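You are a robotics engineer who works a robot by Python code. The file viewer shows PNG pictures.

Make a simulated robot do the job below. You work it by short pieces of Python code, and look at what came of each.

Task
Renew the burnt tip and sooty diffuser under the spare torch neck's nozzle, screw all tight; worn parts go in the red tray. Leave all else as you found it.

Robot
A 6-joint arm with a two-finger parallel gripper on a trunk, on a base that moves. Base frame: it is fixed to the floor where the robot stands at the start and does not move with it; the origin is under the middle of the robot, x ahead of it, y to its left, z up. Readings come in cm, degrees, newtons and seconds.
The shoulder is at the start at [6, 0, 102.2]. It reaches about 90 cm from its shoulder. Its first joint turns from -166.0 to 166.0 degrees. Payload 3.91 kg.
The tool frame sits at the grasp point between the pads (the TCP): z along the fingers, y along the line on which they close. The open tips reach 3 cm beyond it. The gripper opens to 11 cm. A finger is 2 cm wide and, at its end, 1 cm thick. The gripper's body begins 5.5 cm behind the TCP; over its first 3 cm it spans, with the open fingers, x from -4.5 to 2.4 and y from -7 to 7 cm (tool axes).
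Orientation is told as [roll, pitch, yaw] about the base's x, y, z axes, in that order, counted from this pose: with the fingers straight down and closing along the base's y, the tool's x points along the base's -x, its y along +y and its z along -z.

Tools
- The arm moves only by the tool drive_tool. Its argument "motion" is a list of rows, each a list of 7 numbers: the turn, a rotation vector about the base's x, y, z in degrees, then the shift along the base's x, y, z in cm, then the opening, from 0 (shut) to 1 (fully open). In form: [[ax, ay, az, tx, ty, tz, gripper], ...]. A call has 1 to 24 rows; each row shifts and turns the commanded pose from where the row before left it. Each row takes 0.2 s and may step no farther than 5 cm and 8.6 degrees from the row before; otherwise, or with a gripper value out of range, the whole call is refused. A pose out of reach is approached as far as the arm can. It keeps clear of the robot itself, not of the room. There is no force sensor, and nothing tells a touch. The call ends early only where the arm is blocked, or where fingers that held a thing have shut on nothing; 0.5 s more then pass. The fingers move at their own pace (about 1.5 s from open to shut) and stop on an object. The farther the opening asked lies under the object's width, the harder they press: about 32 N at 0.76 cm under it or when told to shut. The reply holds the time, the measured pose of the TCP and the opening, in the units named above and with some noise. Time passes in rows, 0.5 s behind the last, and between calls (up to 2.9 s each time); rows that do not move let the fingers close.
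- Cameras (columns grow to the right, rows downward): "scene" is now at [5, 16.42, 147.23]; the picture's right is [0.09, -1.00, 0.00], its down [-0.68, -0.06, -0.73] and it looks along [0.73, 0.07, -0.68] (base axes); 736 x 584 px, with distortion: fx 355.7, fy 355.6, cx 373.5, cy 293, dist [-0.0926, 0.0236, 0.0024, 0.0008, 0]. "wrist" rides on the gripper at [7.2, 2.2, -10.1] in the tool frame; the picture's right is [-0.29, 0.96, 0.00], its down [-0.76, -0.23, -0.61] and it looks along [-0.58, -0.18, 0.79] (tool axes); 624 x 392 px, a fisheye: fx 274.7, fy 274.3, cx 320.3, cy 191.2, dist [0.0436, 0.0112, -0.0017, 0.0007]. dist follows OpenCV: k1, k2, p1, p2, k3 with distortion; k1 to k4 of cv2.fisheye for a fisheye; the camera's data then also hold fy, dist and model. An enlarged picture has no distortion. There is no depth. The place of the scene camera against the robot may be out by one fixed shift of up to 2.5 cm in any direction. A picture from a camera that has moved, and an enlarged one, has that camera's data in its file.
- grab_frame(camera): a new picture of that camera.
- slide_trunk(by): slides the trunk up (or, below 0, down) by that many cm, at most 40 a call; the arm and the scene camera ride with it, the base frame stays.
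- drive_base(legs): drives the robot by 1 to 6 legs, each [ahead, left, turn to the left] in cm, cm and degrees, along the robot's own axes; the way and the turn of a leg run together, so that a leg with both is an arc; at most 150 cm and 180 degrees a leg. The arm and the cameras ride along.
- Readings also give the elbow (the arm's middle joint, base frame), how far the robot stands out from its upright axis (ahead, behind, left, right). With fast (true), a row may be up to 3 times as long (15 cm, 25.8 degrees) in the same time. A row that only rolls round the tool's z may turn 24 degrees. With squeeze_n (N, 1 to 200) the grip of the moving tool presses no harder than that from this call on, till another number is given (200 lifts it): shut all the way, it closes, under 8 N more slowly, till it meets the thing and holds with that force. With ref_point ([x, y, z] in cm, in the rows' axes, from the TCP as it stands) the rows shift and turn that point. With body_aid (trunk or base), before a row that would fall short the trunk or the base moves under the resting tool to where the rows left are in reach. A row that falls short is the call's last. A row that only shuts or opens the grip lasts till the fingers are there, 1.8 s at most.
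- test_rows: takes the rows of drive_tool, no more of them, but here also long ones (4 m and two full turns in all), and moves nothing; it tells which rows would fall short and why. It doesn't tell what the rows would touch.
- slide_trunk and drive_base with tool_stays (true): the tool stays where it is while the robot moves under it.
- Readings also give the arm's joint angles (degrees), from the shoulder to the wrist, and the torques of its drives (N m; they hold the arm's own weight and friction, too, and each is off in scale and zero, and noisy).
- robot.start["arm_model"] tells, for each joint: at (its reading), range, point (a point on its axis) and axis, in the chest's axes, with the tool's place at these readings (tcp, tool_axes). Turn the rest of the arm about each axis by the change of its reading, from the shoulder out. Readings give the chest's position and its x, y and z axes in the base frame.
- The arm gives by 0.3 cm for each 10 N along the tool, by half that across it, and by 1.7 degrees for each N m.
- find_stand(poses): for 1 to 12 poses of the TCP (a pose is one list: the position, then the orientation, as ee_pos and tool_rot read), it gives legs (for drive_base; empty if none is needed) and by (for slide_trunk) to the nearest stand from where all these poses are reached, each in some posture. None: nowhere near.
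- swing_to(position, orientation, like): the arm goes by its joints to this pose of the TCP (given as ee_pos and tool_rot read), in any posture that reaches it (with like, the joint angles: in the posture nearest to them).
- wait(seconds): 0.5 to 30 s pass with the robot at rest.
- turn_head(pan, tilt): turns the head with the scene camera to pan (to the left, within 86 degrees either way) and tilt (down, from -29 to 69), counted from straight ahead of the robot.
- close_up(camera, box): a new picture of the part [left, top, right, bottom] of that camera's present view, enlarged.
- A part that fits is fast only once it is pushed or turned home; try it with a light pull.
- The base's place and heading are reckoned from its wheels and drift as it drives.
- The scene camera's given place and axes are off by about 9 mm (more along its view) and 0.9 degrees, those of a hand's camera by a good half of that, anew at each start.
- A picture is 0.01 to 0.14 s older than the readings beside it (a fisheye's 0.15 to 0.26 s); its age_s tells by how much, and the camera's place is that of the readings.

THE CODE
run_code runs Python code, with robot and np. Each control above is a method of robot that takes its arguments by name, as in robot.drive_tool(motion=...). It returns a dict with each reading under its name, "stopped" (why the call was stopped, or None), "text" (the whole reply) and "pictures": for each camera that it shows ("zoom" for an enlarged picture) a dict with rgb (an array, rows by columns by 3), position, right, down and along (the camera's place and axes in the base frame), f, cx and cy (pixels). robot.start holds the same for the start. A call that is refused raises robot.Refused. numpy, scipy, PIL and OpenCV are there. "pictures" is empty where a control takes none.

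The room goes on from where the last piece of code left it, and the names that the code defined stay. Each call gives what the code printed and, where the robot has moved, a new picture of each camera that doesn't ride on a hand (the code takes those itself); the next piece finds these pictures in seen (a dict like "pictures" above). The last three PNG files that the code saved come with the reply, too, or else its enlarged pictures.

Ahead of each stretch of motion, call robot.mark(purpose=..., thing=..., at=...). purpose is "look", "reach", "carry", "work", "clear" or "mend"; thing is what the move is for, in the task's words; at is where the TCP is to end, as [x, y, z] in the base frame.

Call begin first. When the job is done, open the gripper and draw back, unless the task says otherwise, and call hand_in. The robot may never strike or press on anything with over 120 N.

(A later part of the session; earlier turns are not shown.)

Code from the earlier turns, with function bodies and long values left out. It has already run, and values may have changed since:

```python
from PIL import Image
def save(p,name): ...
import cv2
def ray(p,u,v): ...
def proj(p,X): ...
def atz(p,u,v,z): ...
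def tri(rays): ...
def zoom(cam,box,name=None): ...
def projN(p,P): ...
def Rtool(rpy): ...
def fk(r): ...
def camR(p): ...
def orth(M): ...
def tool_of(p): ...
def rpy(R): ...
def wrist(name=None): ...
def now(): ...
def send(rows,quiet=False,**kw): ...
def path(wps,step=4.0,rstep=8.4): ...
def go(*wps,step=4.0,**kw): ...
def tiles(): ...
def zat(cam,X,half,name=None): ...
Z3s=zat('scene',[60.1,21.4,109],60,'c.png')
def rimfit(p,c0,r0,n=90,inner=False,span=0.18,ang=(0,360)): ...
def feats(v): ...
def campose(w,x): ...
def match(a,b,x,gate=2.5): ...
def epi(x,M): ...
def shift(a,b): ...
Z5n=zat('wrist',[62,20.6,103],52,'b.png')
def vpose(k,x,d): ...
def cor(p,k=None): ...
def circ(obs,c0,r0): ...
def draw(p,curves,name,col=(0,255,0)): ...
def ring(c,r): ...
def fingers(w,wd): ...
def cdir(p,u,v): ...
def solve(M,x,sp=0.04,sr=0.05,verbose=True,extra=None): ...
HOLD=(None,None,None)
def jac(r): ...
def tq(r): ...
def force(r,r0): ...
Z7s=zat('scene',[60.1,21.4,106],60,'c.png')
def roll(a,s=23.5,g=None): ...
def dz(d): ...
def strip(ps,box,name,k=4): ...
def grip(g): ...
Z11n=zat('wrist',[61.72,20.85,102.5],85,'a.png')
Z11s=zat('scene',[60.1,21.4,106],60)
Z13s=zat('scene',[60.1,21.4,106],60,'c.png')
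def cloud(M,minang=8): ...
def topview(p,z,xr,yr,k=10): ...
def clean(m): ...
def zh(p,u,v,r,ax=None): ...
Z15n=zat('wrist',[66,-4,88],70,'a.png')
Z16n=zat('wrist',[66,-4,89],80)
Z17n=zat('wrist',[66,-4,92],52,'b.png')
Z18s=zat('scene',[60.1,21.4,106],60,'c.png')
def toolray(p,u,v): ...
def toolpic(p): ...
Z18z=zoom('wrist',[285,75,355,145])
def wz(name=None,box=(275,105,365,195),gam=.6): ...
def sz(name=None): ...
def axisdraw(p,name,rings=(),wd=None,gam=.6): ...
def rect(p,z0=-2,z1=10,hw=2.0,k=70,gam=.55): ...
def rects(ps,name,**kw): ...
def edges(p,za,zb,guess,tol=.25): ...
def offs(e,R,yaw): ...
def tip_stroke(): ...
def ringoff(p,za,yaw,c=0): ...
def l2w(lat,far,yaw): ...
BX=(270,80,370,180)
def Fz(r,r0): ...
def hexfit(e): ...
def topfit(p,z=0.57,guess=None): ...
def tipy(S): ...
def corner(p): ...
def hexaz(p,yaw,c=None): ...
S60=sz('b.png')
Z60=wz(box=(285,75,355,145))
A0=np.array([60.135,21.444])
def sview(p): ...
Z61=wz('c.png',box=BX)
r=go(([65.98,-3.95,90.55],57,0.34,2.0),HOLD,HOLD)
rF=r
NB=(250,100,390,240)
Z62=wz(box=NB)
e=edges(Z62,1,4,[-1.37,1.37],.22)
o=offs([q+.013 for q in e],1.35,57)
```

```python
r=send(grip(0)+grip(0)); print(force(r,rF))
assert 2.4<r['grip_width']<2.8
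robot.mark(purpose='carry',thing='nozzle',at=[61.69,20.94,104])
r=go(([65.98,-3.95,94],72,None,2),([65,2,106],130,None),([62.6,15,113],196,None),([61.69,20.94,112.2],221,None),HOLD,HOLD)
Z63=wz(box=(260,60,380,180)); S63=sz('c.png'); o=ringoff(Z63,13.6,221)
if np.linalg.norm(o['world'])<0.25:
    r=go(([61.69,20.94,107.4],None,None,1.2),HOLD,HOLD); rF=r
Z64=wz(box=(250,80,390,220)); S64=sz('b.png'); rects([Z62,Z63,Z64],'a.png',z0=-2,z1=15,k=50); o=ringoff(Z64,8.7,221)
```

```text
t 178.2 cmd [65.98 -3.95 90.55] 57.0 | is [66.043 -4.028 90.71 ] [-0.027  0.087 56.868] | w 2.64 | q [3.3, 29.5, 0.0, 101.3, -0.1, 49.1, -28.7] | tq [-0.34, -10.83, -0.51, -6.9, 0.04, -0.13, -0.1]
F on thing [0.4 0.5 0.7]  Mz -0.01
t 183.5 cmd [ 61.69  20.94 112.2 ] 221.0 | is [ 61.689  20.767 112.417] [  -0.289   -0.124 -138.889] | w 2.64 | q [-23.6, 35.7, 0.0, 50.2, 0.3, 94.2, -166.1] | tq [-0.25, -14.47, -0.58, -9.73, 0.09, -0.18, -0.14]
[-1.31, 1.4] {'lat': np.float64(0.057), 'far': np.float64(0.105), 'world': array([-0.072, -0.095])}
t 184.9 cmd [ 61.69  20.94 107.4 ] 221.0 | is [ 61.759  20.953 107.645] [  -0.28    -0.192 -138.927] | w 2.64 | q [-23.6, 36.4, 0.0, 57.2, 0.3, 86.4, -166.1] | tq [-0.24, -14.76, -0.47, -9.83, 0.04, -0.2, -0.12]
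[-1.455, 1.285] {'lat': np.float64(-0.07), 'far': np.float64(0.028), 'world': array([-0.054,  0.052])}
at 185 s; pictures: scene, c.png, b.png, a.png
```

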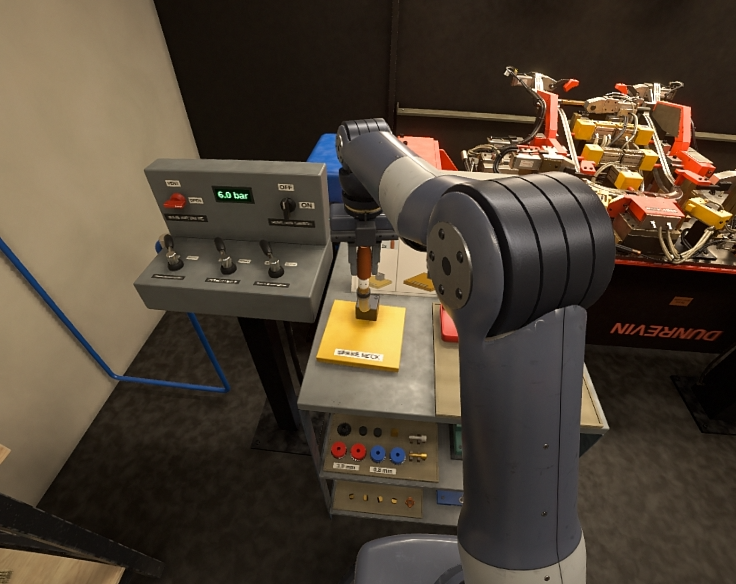

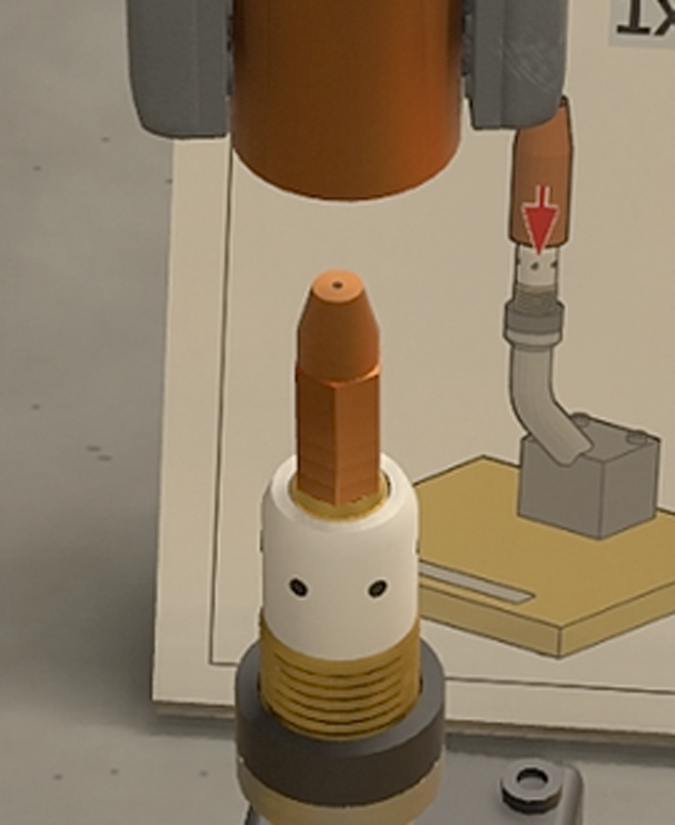

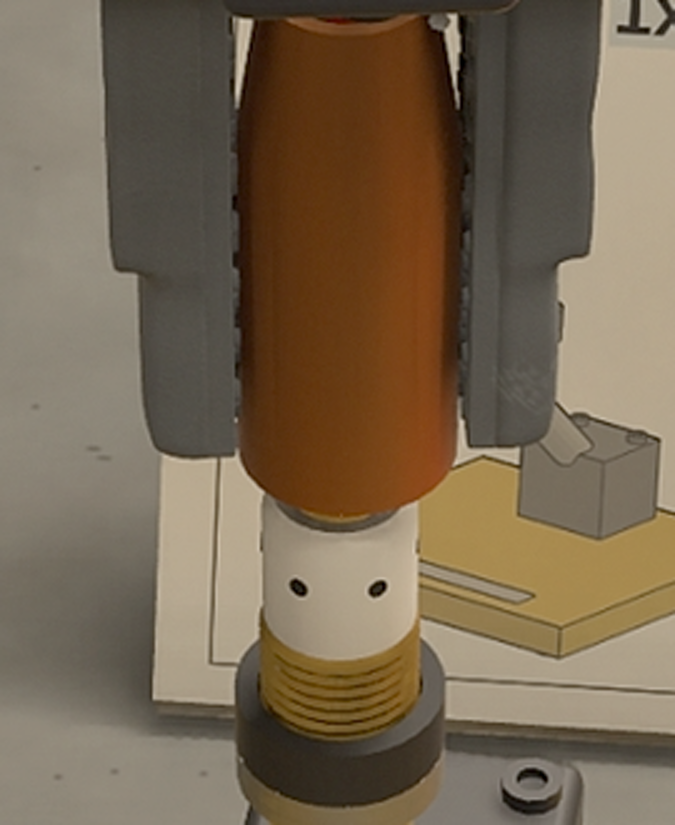

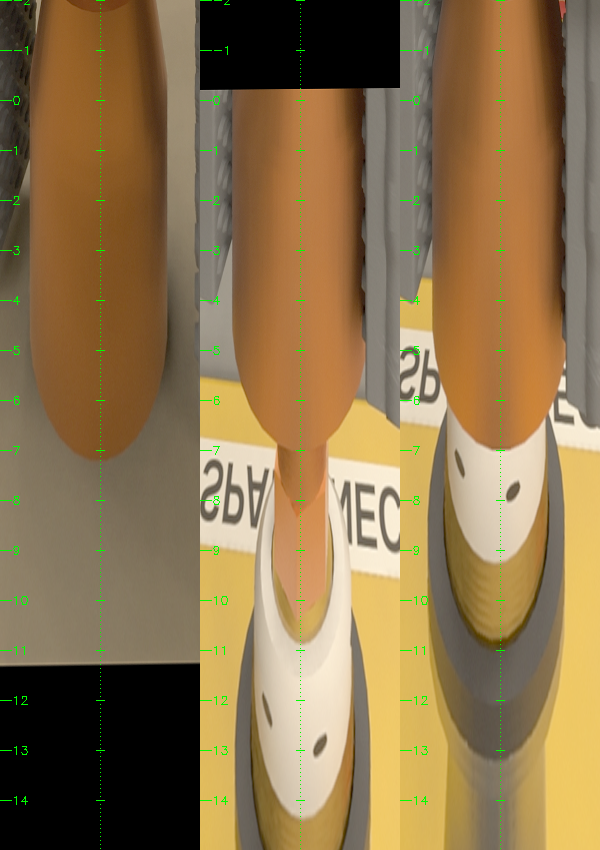

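```python
r=send([[0,0,0,-0.03,0.07,-0.25,0]]+dz(-0.25)*3); print(force(r,rF))
if Fz(r,rF)>-3:
    for z,s in ((105.2,.4),(104.5,.25),(104.1,.2),(103.9,.2),(103.75,.2)):
        r=go(([61.67,20.99,z],None,None,s)); print(force(r,rF))
        if Fz(r,rF)<-3.5: break
Z65=wz(box=NB); S65=sz('c.png'); rects([Z11n,Z65],'a.png',z0=-3,z1=11,k=50)
Z65s=zat('scene',[60.1,21.4,106],60); strip([Z7s,Z11s,Z65s],(315,350,420,450),'b.png')
```

```text
t 186.1 cmd [ 61.66  21.01 106.4 ] 221.0 | is [ 61.635  20.957 106.446] [  -0.261   -0.206 -138.997] | w 2.64 | q [-23.7, 36.8, 0.0, 58.5, 0.3, 84.8, -166.0] | tq [-0.54, -14.37, -0.28, -9.71, 0.02, -0.19, -0.08]
F on thing [-0.4  0.4 -0.6]  Mz -0.04
t 187.4 cmd [ 61.67  20.99 105.2 ] 221.0 | is [ 61.629  20.834 105.361] [  -0.239   -0.25  -138.869] | w 2.64 | q [-23.7, 37.2, 0.0, 59.9, 0.3, 83.0, -166.1] | tq [-0.24, -14.58, -0.35, -9.38, 0.03, -0.22, -0.1]
F on thing [-0.2 -0.2 -0.8]  Mz -0.02
t 188.3 cmd [ 61.67  20.99 104.5 ] 221.0 | is [ 61.732  20.843 104.663] [  -0.203   -0.276 -139.009] | w 2.64 | q [-23.7, 37.3, 0.0, 60.8, 0.3, 82.0, -166.1] | tq [-0.2, -14.39, -0.47, -9.74, 0.03, -0.18, -0.13]
F on thing [ 0.1 -0.  -0.5]  Mz 0.01
t 189.0 cmd [ 61.67  20.99 104.1 ] 221.0 | is [ 61.602  20.855 104.309] [  -0.205   -0.243 -138.907] | w 2.64 | q [-23.7, 37.5, 0.0, 61.2, 0.4, 81.3, -166.0] | tq [-0.7, -14.42, -0.42, -9.52, 0.05, -0.18, -0.07]
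F on thing [-0.8  0.4 -0.7]  Mz -0.05
t 189.7 cmd [ 61.67  20.99 103.9 ] 221.0 | is [ 61.62   20.885 104.014] [  -0.307   -0.173 -138.896] | w 2.64 | q [-23.7, 37.6, 0.0, 61.4, 0.3, 81.1, -166.0] | tq [-0.29, -14.41, -0.41, -9.33, 0.06, -0.19, -0.12]
F on thing [-0.2 -0.2 -1. ]  Mz -0.00
t 190.2 cmd [ 61.67  20.99 103.75] 221.0 | is [ 61.713  20.848 103.947] [  -0.114   -0.096 -138.891] | w 2.64 | q [-23.8, 37.7, 0.0, 61.5, 0.2, 80.9, -166.0] | tq [-0.3, -13.59, -0.41, -9.07, 0.21, -0.17, -0.13]
F on thing [-0.2 -0.  -2.2]  Mz 0.01
at 190 s; pictures: scene, c.png, a.png, b.png
```

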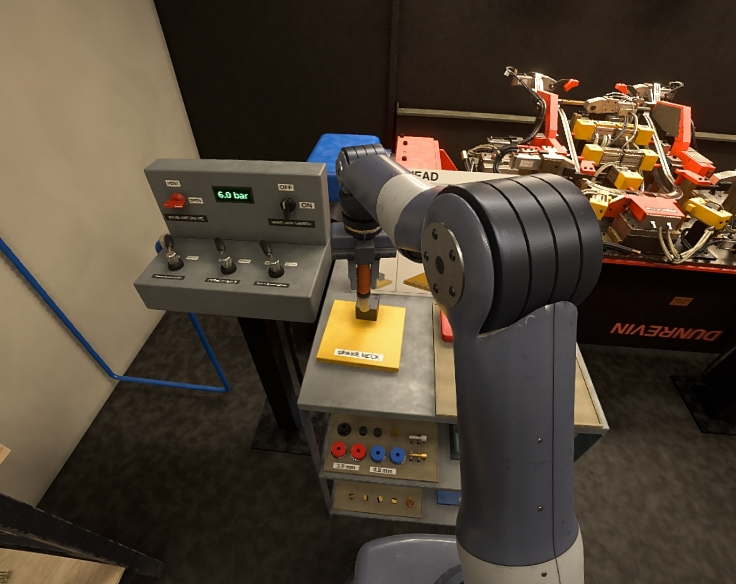

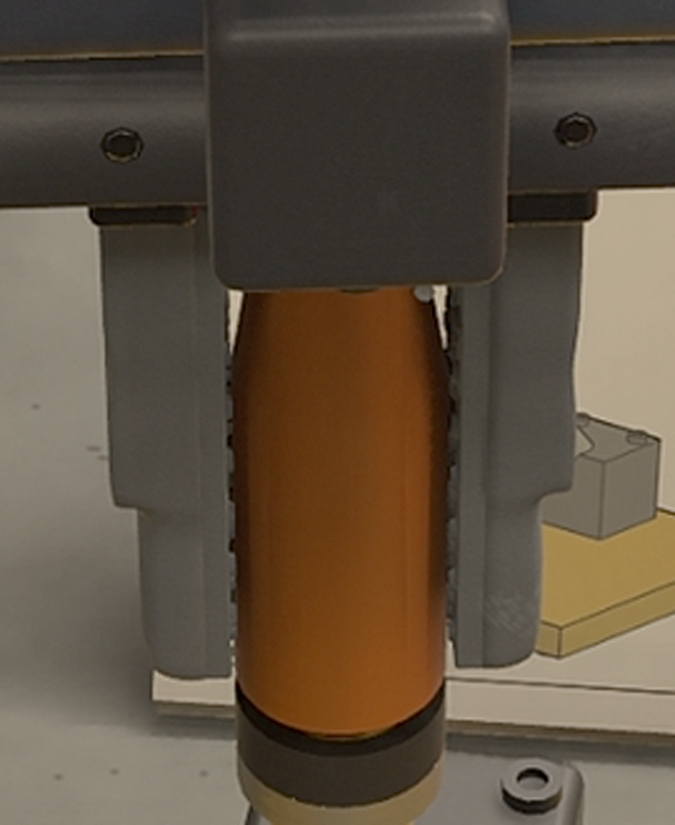

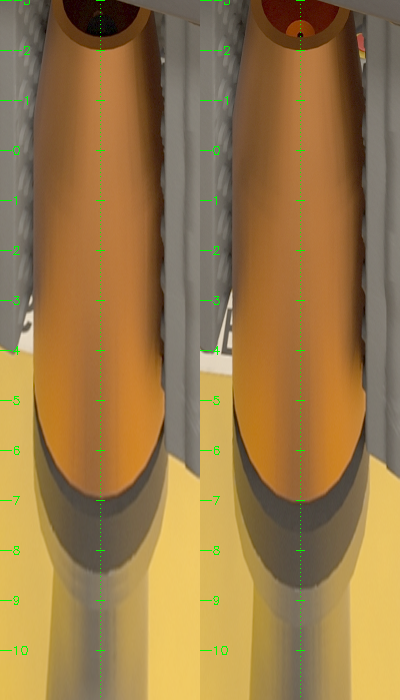

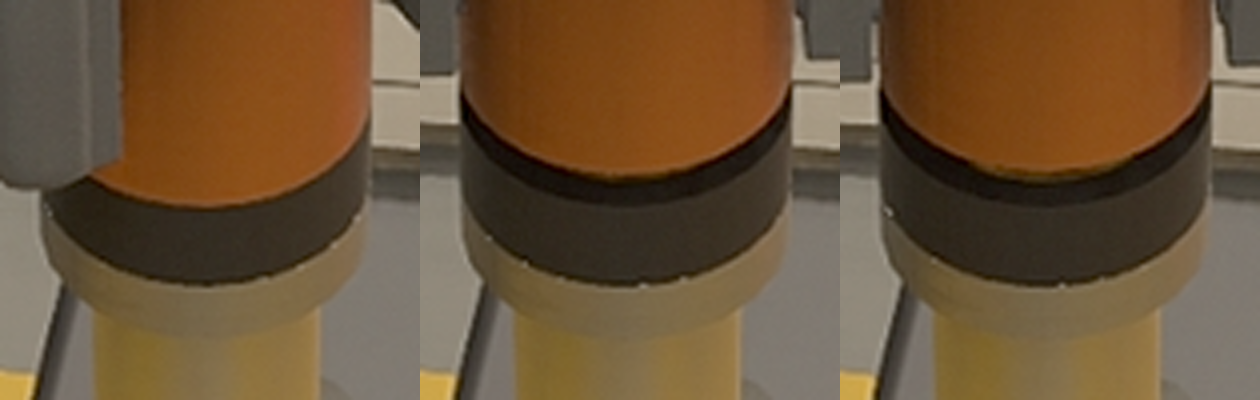

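```python
robot.mark(purpose='work',thing='nozzle',at=[61.69,20.96,103.4])
r=send([[0,0,-8,0.01,-0.02,-0.08,0]]+roll(-40,14,g=0)+roll(-118,g=0)+[[0,0,-8,0,0,-0.06,0]]+roll(-158,g=0)); print(force(r,rF))
Z66s=zat('scene',[60.1,21.4,106],60); strip([Z7s,Z65s,Z66s],(315,350,420,450),'b.png')
```

```text
t 194.2 cmd [ 61.68  20.97 103.61] -111.0 | is [ 61.636  20.907 103.835] [  -0.148   -0.156 -110.955] | w 2.64 | q [-23.7, 37.7, 0.0, 61.7, 0.2, 80.6, 166.1] | tq [0.82, -14.35, -0.42, -8.96, -0.4, 0.02, -0.04]
F on thing [ 0.8 -2.2 -1.1]  Mz -0.08
at 194 s; pictures: scene, b.png
```

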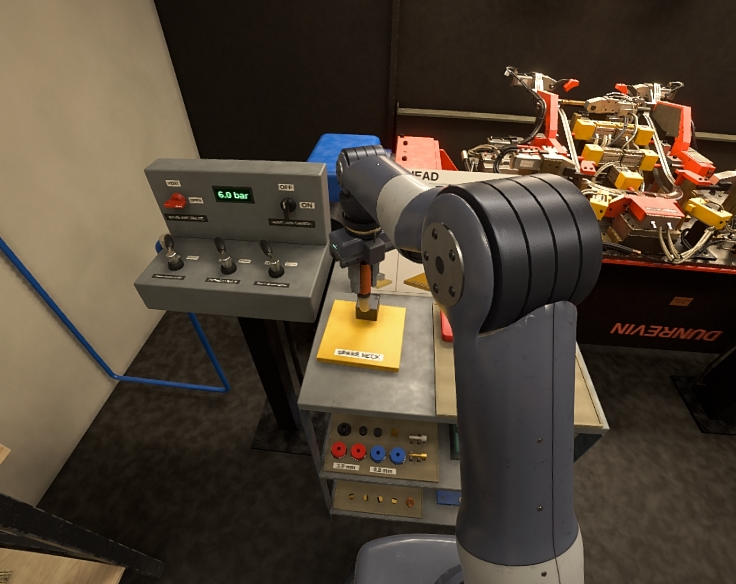

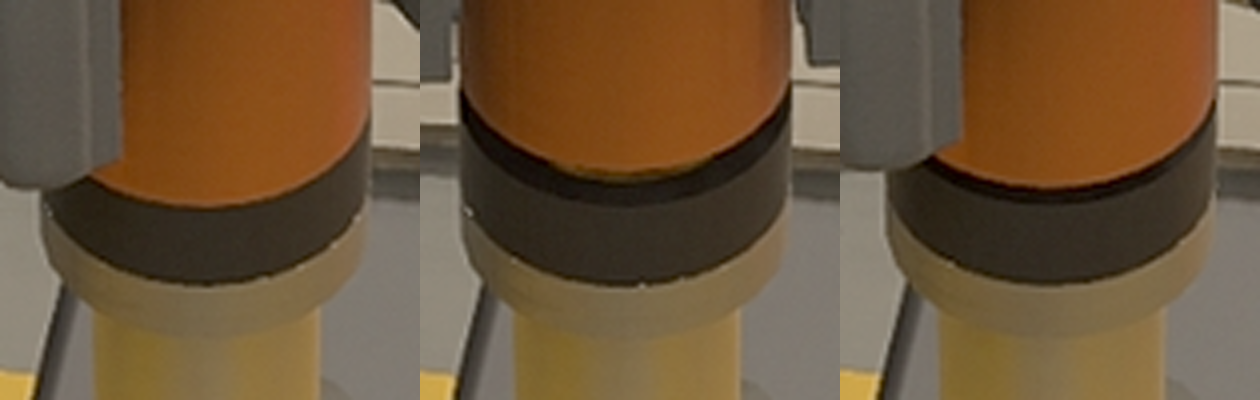

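```python
r=send(grip(0.34)+[[0,0,8,0,0,0.1,0.34]]+roll(324,g=0.34)); rF=r
r=send(grip(0)+grip(0)); print(force(r,rF))
r=send([[0,0,-8,0,0,-0.07,0]]+roll(-158,g=0)+[[0,0,-8,0,0,-0.07,0]]+roll(-158,g=0)); print(force(r,rF))
Z67s=zat('scene',[60.1,21.4,106],60); strip([Z7s,Z66s,Z67s],(315,350,420,450),'b.png')
```

```text
t 198.2 cmd [ 61.68  20.97 103.71] 221.0 | is [ 61.568  20.928 103.986] [  -0.018   -0.045 -139.121] | w 3.72 | q [-23.7, 37.6, 0.0, 61.9, 0.1, 80.5, -165.9] | tq [-0.76, -14.23, -0.32, -9.18, 0.02, -0.11, -0.07]
t 199.2 cmd [ 61.68  20.97 103.71] 221.0 | is [ 61.696  20.92  103.96 ] [   0.026    0.071 -138.99 ] | w 2.67 | q [-23.8, 37.7, 0.0, 61.6, 0.0, 80.6, -165.7] | tq [-0.49, -14.24, -0.41, -8.72, 0.02, -0.27, -0.06]
F on thing [ 0.4 -0.1 -0.7]  Mz -0.01
t 202.9 cmd [ 61.68  20.97 103.57] -111.0 | is [ 61.634  20.953 103.801] [   0.031    0.144 -111.054] | w 2.67 | q [-23.8, 37.7, 0.0, 61.9, 0.1, 80.2, 166.2] | tq [-0.18, -13.84, -0.45, -9.35, -0.01, 0.3, -0.15]
F on thing [ 0.3 -1.5  0.3]  Mz 0.08
at 203 s; pictures: scene, b.png
```

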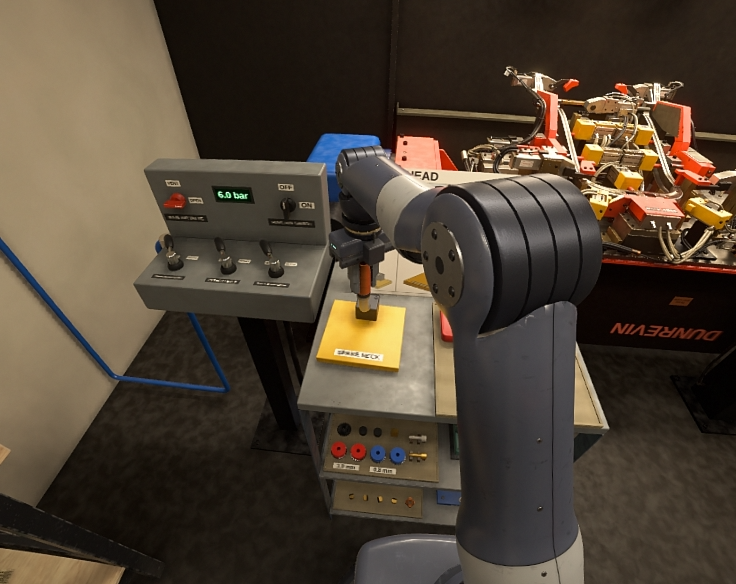

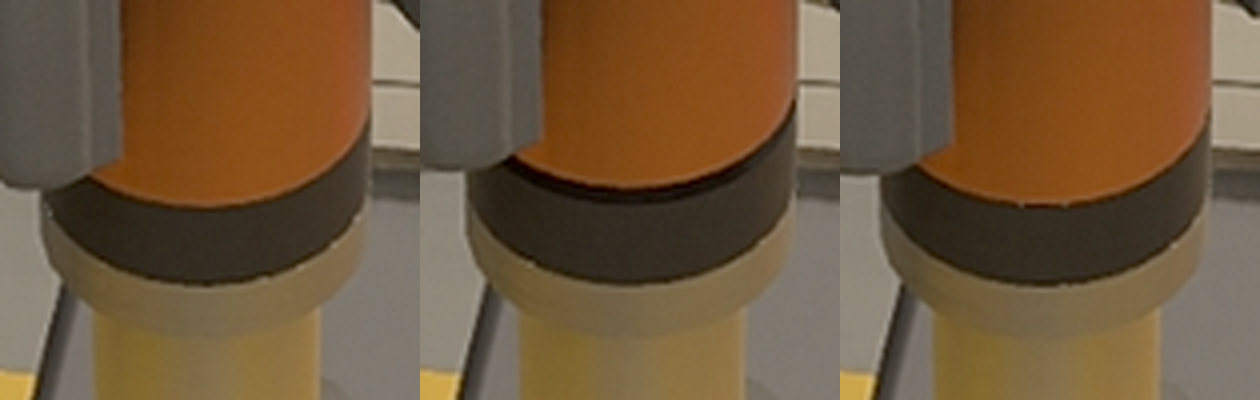

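```python
r=send(grip(0.34)+roll(150,g=0.34)); rF=r
r=send(grip(0)+grip(0)); print(force(r,rF))
r=send([[0,0,-8,0,0,-0.03,0]]+roll(-36,12,g=0)); print(force(r,rF)); tot=44
while tot<145 and r['joint torques'][6]+0.09<0.3:
    r=send(roll(-10,5,g=0)); tot+=10; print(tot,force(r,rF))
Z68s=zat('scene',[60.1,21.4,106],60,'a.png'); strip([Z7s,Z67s,Z68s],(315,350,420,450),'b.png'); Z68=wz('c.png',box=NB)
```

```text
t 205.4 cmd [ 61.68  20.97 103.57] 39.0 | is [ 61.766  20.745 103.697] [-0.249 -0.14  39.015] | w 3.74 | q [-23.8, 37.7, 0.0, 61.8, -0.2, 80.3, 16.3] | tq [-0.45, -14.22, -0.4, -8.76, 0.0, -0.18, -0.07]
t 206.3 cmd [ 61.68  20.97 103.57] 39.0 | is [ 61.71   20.785 103.697] [-0.19  -0.073 39.016] | w 2.65 | q [-23.8, 37.7, 0.0, 61.8, -0.1, 80.3, 16.3] | tq [0.66, -13.79, -0.4, -8.92, -0.28, 0.11, -0.14]
F on thing [ 1.4 -1.7  0.1]  Mz 0.07
t 207.6 cmd [ 61.68  20.97 103.54] -5.0 | is [ 61.725  20.802 103.74 ] [ 0.004 -0.077 -5.398] | w 2.65 | q [-23.9, 37.7, 0.0, 61.9, -0.1, 80.3, 60.7] | tq [-0.51, -14.25, -0.47, -7.36, 0.12, 0.09, -0.08]
F on thing [-1.4 -1.8 -1.1]  Mz 0.01
t 208.3 cmd [ 61.68  20.97 103.54] -15.0 | is [ 61.753  20.875 103.889] [ -0.011  -0.225 -14.864] | w 2.65 | q [-23.9, 37.8, 0.0, 61.8, -0.1, 80.3, 70.1] | tq [-0.29, -13.06, -0.53, -8.24, 0.05, 0.17, -0.04]
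54 F on thing [-0.4 -1.  -1.5]  Mz -0.03
t 209.0 cmd [ 61.68  20.97 103.54] -25.0 | is [ 61.668  20.833 103.724] [  0.081  -0.136 -24.828] | w 2.65 | q [-23.9, 37.7, 0.0, 61.9, -0.1, 80.3, 80.1] | tq [0.06, -12.85, -0.41, -8.45, -0.1, 0.18, 0.05]
64 F on thing [ 0.2 -1.  -1.5]  Mz -0.12
t 209.7 cmd [ 61.68  20.97 103.54] -35.0 | is [ 61.65   20.905 103.786] [ -0.013  -0.201 -34.161] | w 2.58 | q [-23.9, 37.7, 0.0, 61.9, -0.1, 80.3, 89.5] | tq [-0.19, -13.87, -0.59, -9.64, 0.03, 0.16, 0.26]
74 F on thing [-0.2 -0.1  1.1]  Mz -0.33
at 210 s; pictures: scene, a.png, b.png, c.png
```

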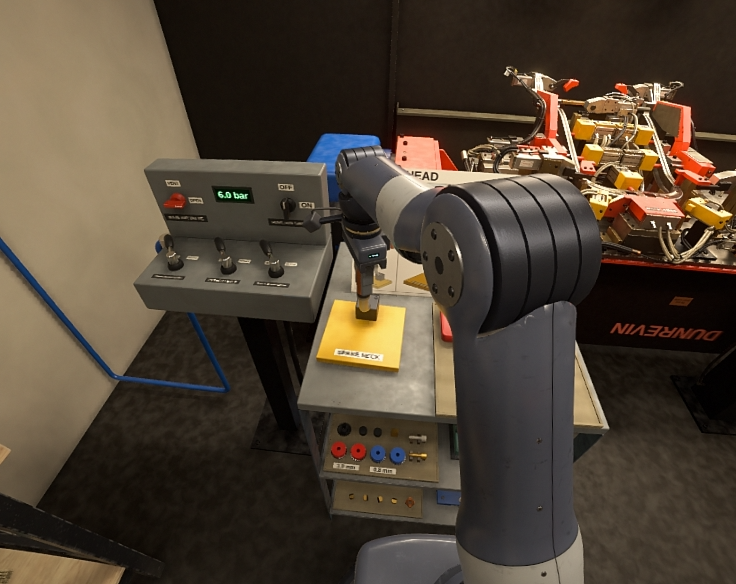

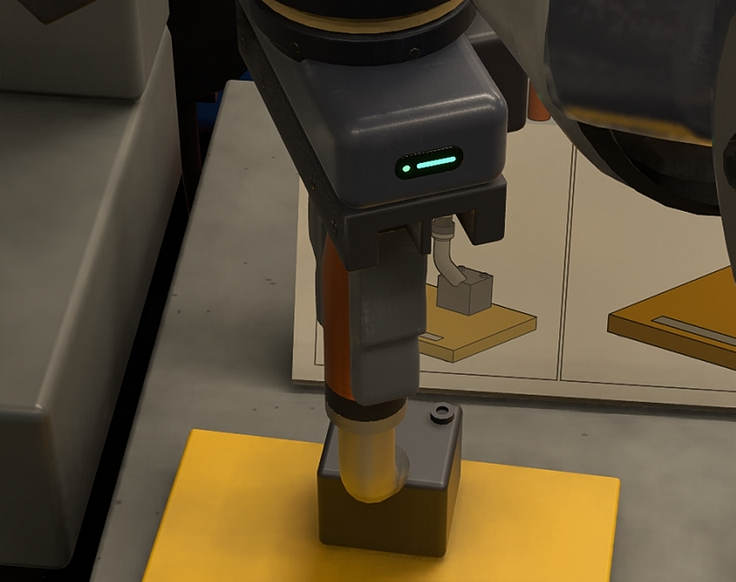

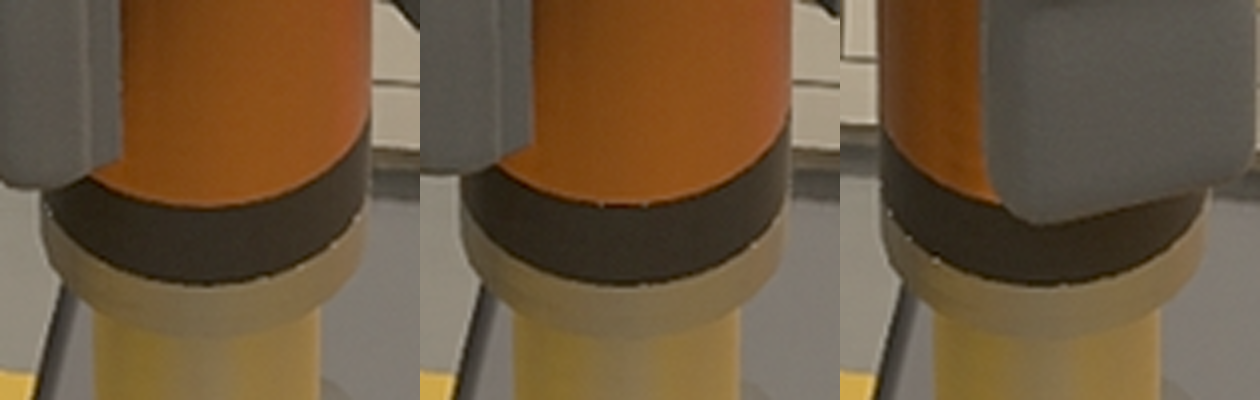

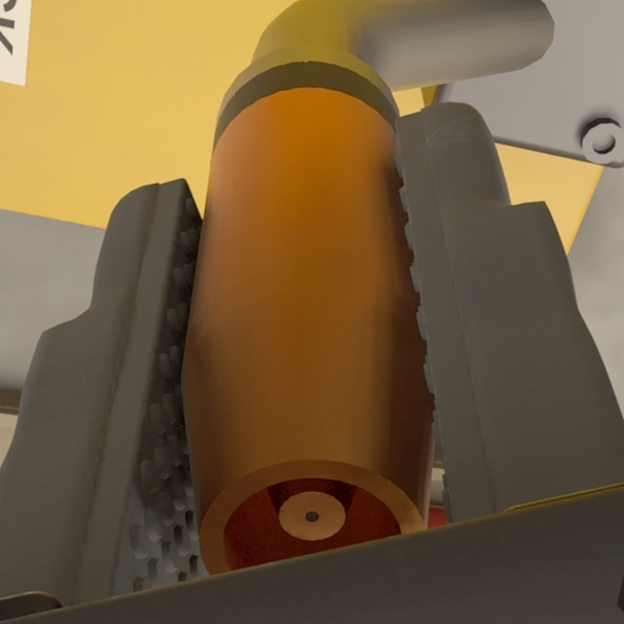

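```python
r=send(roll(-6,3,g=0)); print(force(r,rF))
Z69=wz(box=NB); Z69s=zat('scene',[60.1,21.4,106],60,'a.png')
strip([Z68,Z69],(190,430,440,590),'b.png',k=3)
```

```text
t 210.4 cmd [ 61.68  20.97 103.54] -41.0 | is [ 61.699  20.907 103.598] [ -0.007  -0.138 -40.186] | w 2.63 | q [-23.9, 37.7, 0.0, 61.9, -0.2, 80.4, 95.5] | tq [0.11, -14.35, -0.59, -8.89, 0.12, -0.2, 0.36]
F on thing [ 0.2 -0.   0.3]  Mz -0.43
at 210 s; pictures: scene, a.png, b.png
```

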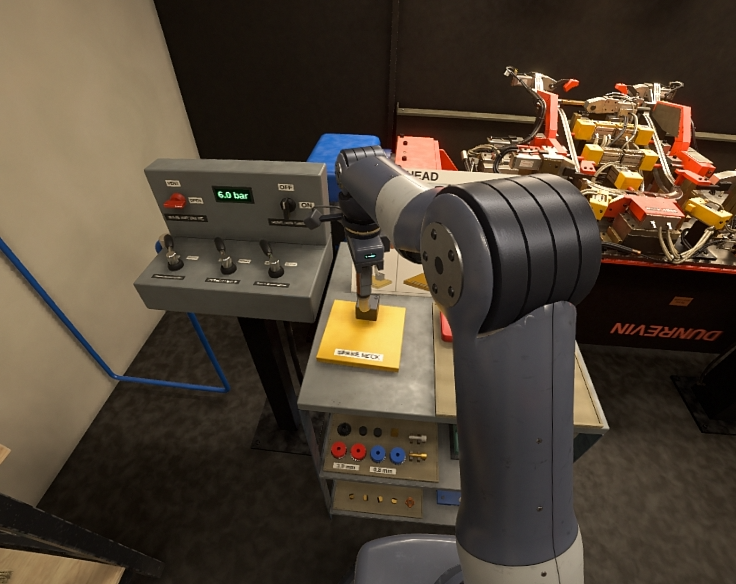

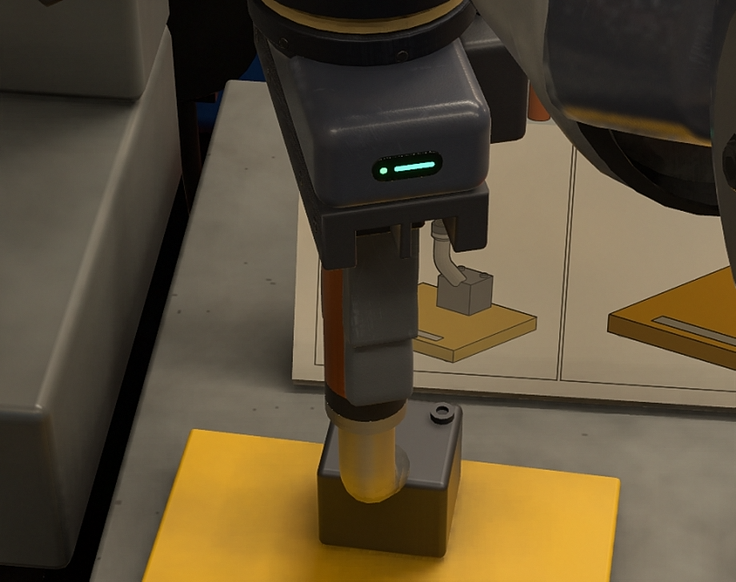

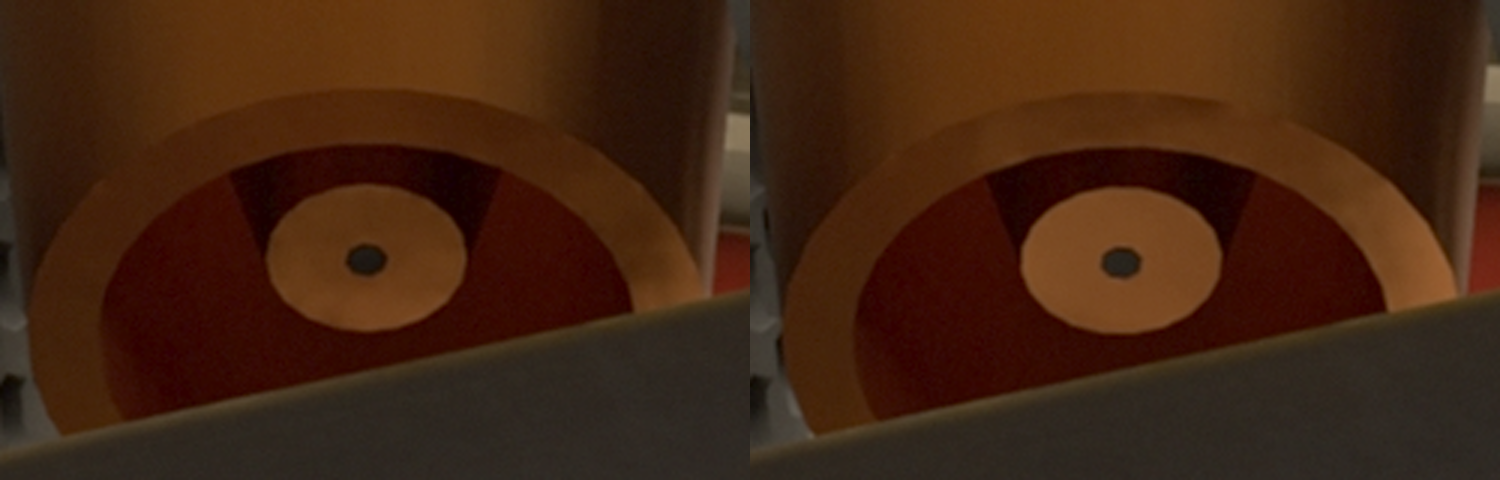

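```python
robot.mark(purpose='clear',thing='nozzle',at=[52,14,117])
r=send(grip(0.4),quiet=True)
r=go(([61.68,20.97,112.5],None,0.7,3),([52,14,117],-5,1.0),HOLD)
WE=wrist()
ZE=zat('scene',[60.1,21.4,106],60,'a.png')
Image.fromarray(np.concatenate([sview(Z3s),sview(ZE)],1)).save('b.png')
u,v=proj(WE,[77.4,3,88]); print(u,v); ZT=zoom('wrist',[u-70,v-100,u+70,v+40],'c.png')
```

```text
t 213.8 cmd [ 52.  14. 117.] -5.0 | is [ 52.211  13.743 117.222] [ 0.112  0.029 -5.144] | w 10.99 | q [-29.1, 16.9, 0.0, 68.3, 0.0, 94.7, 65.6] | tq [-0.13, -8.98, -0.46, -9.74, 0.08, -0.18, -0.11]
317.1065929913867 211.27340051734967
at 214 s; pictures: scene, a.png, b.png, c.png
```

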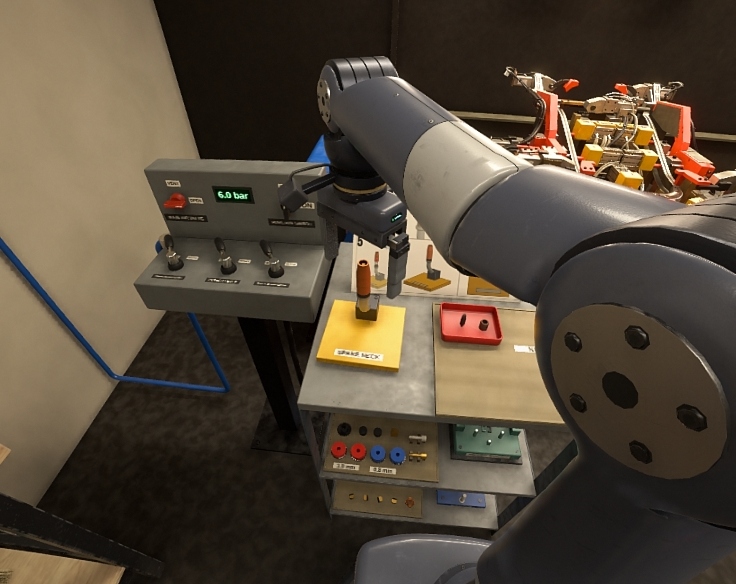

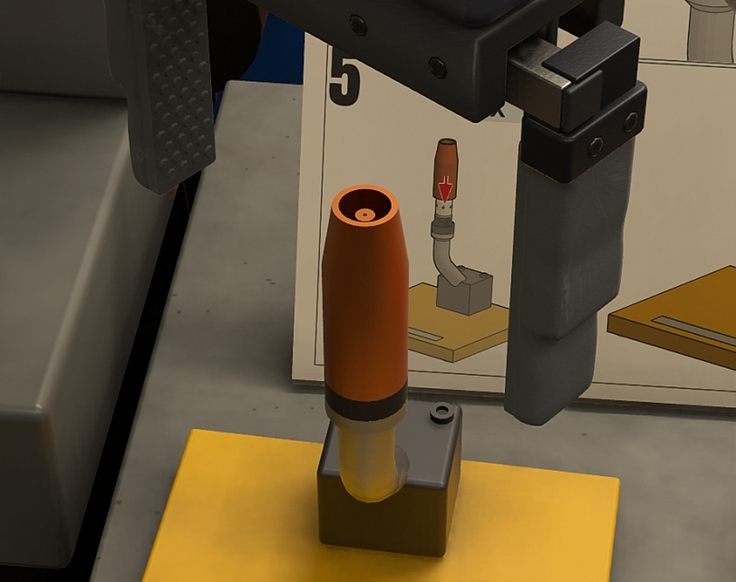

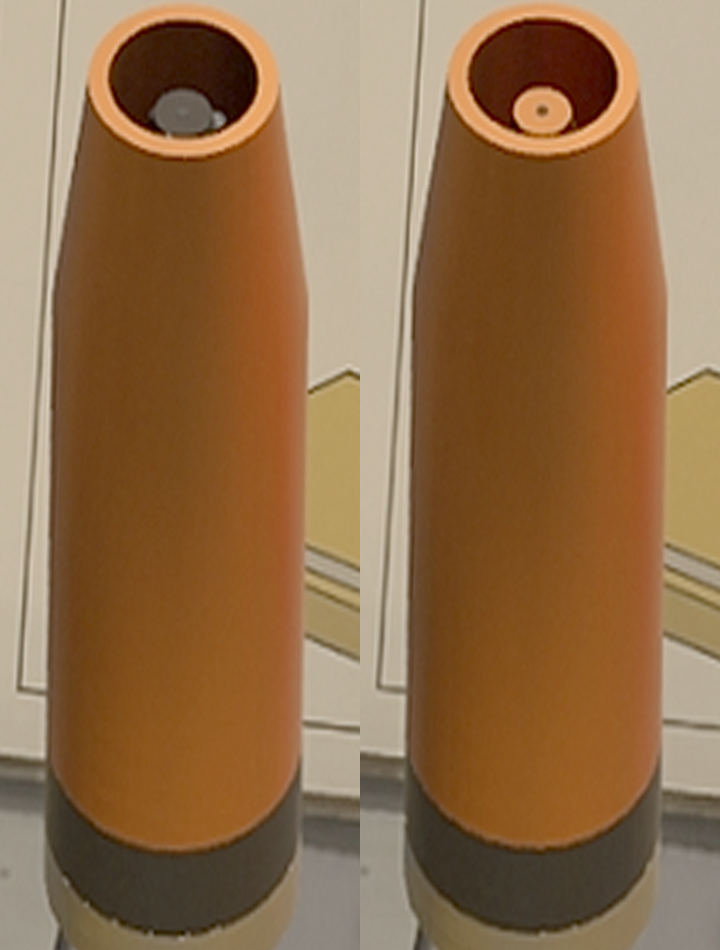

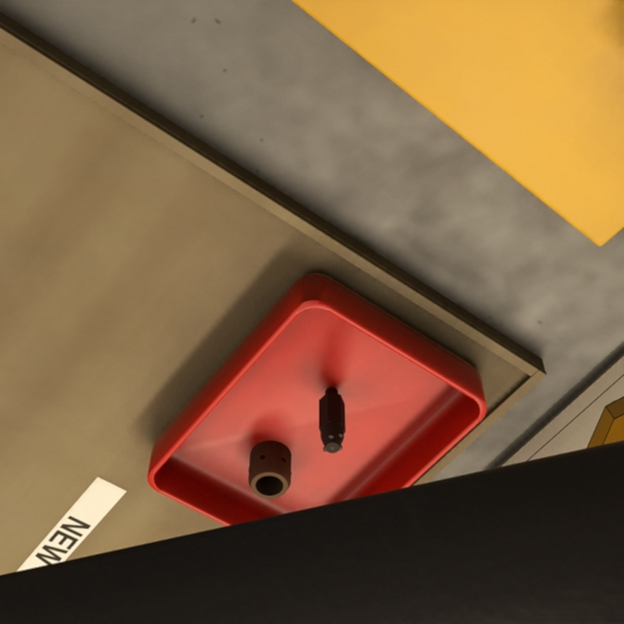

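Request:
hand_in()

```text
Handed in.
```

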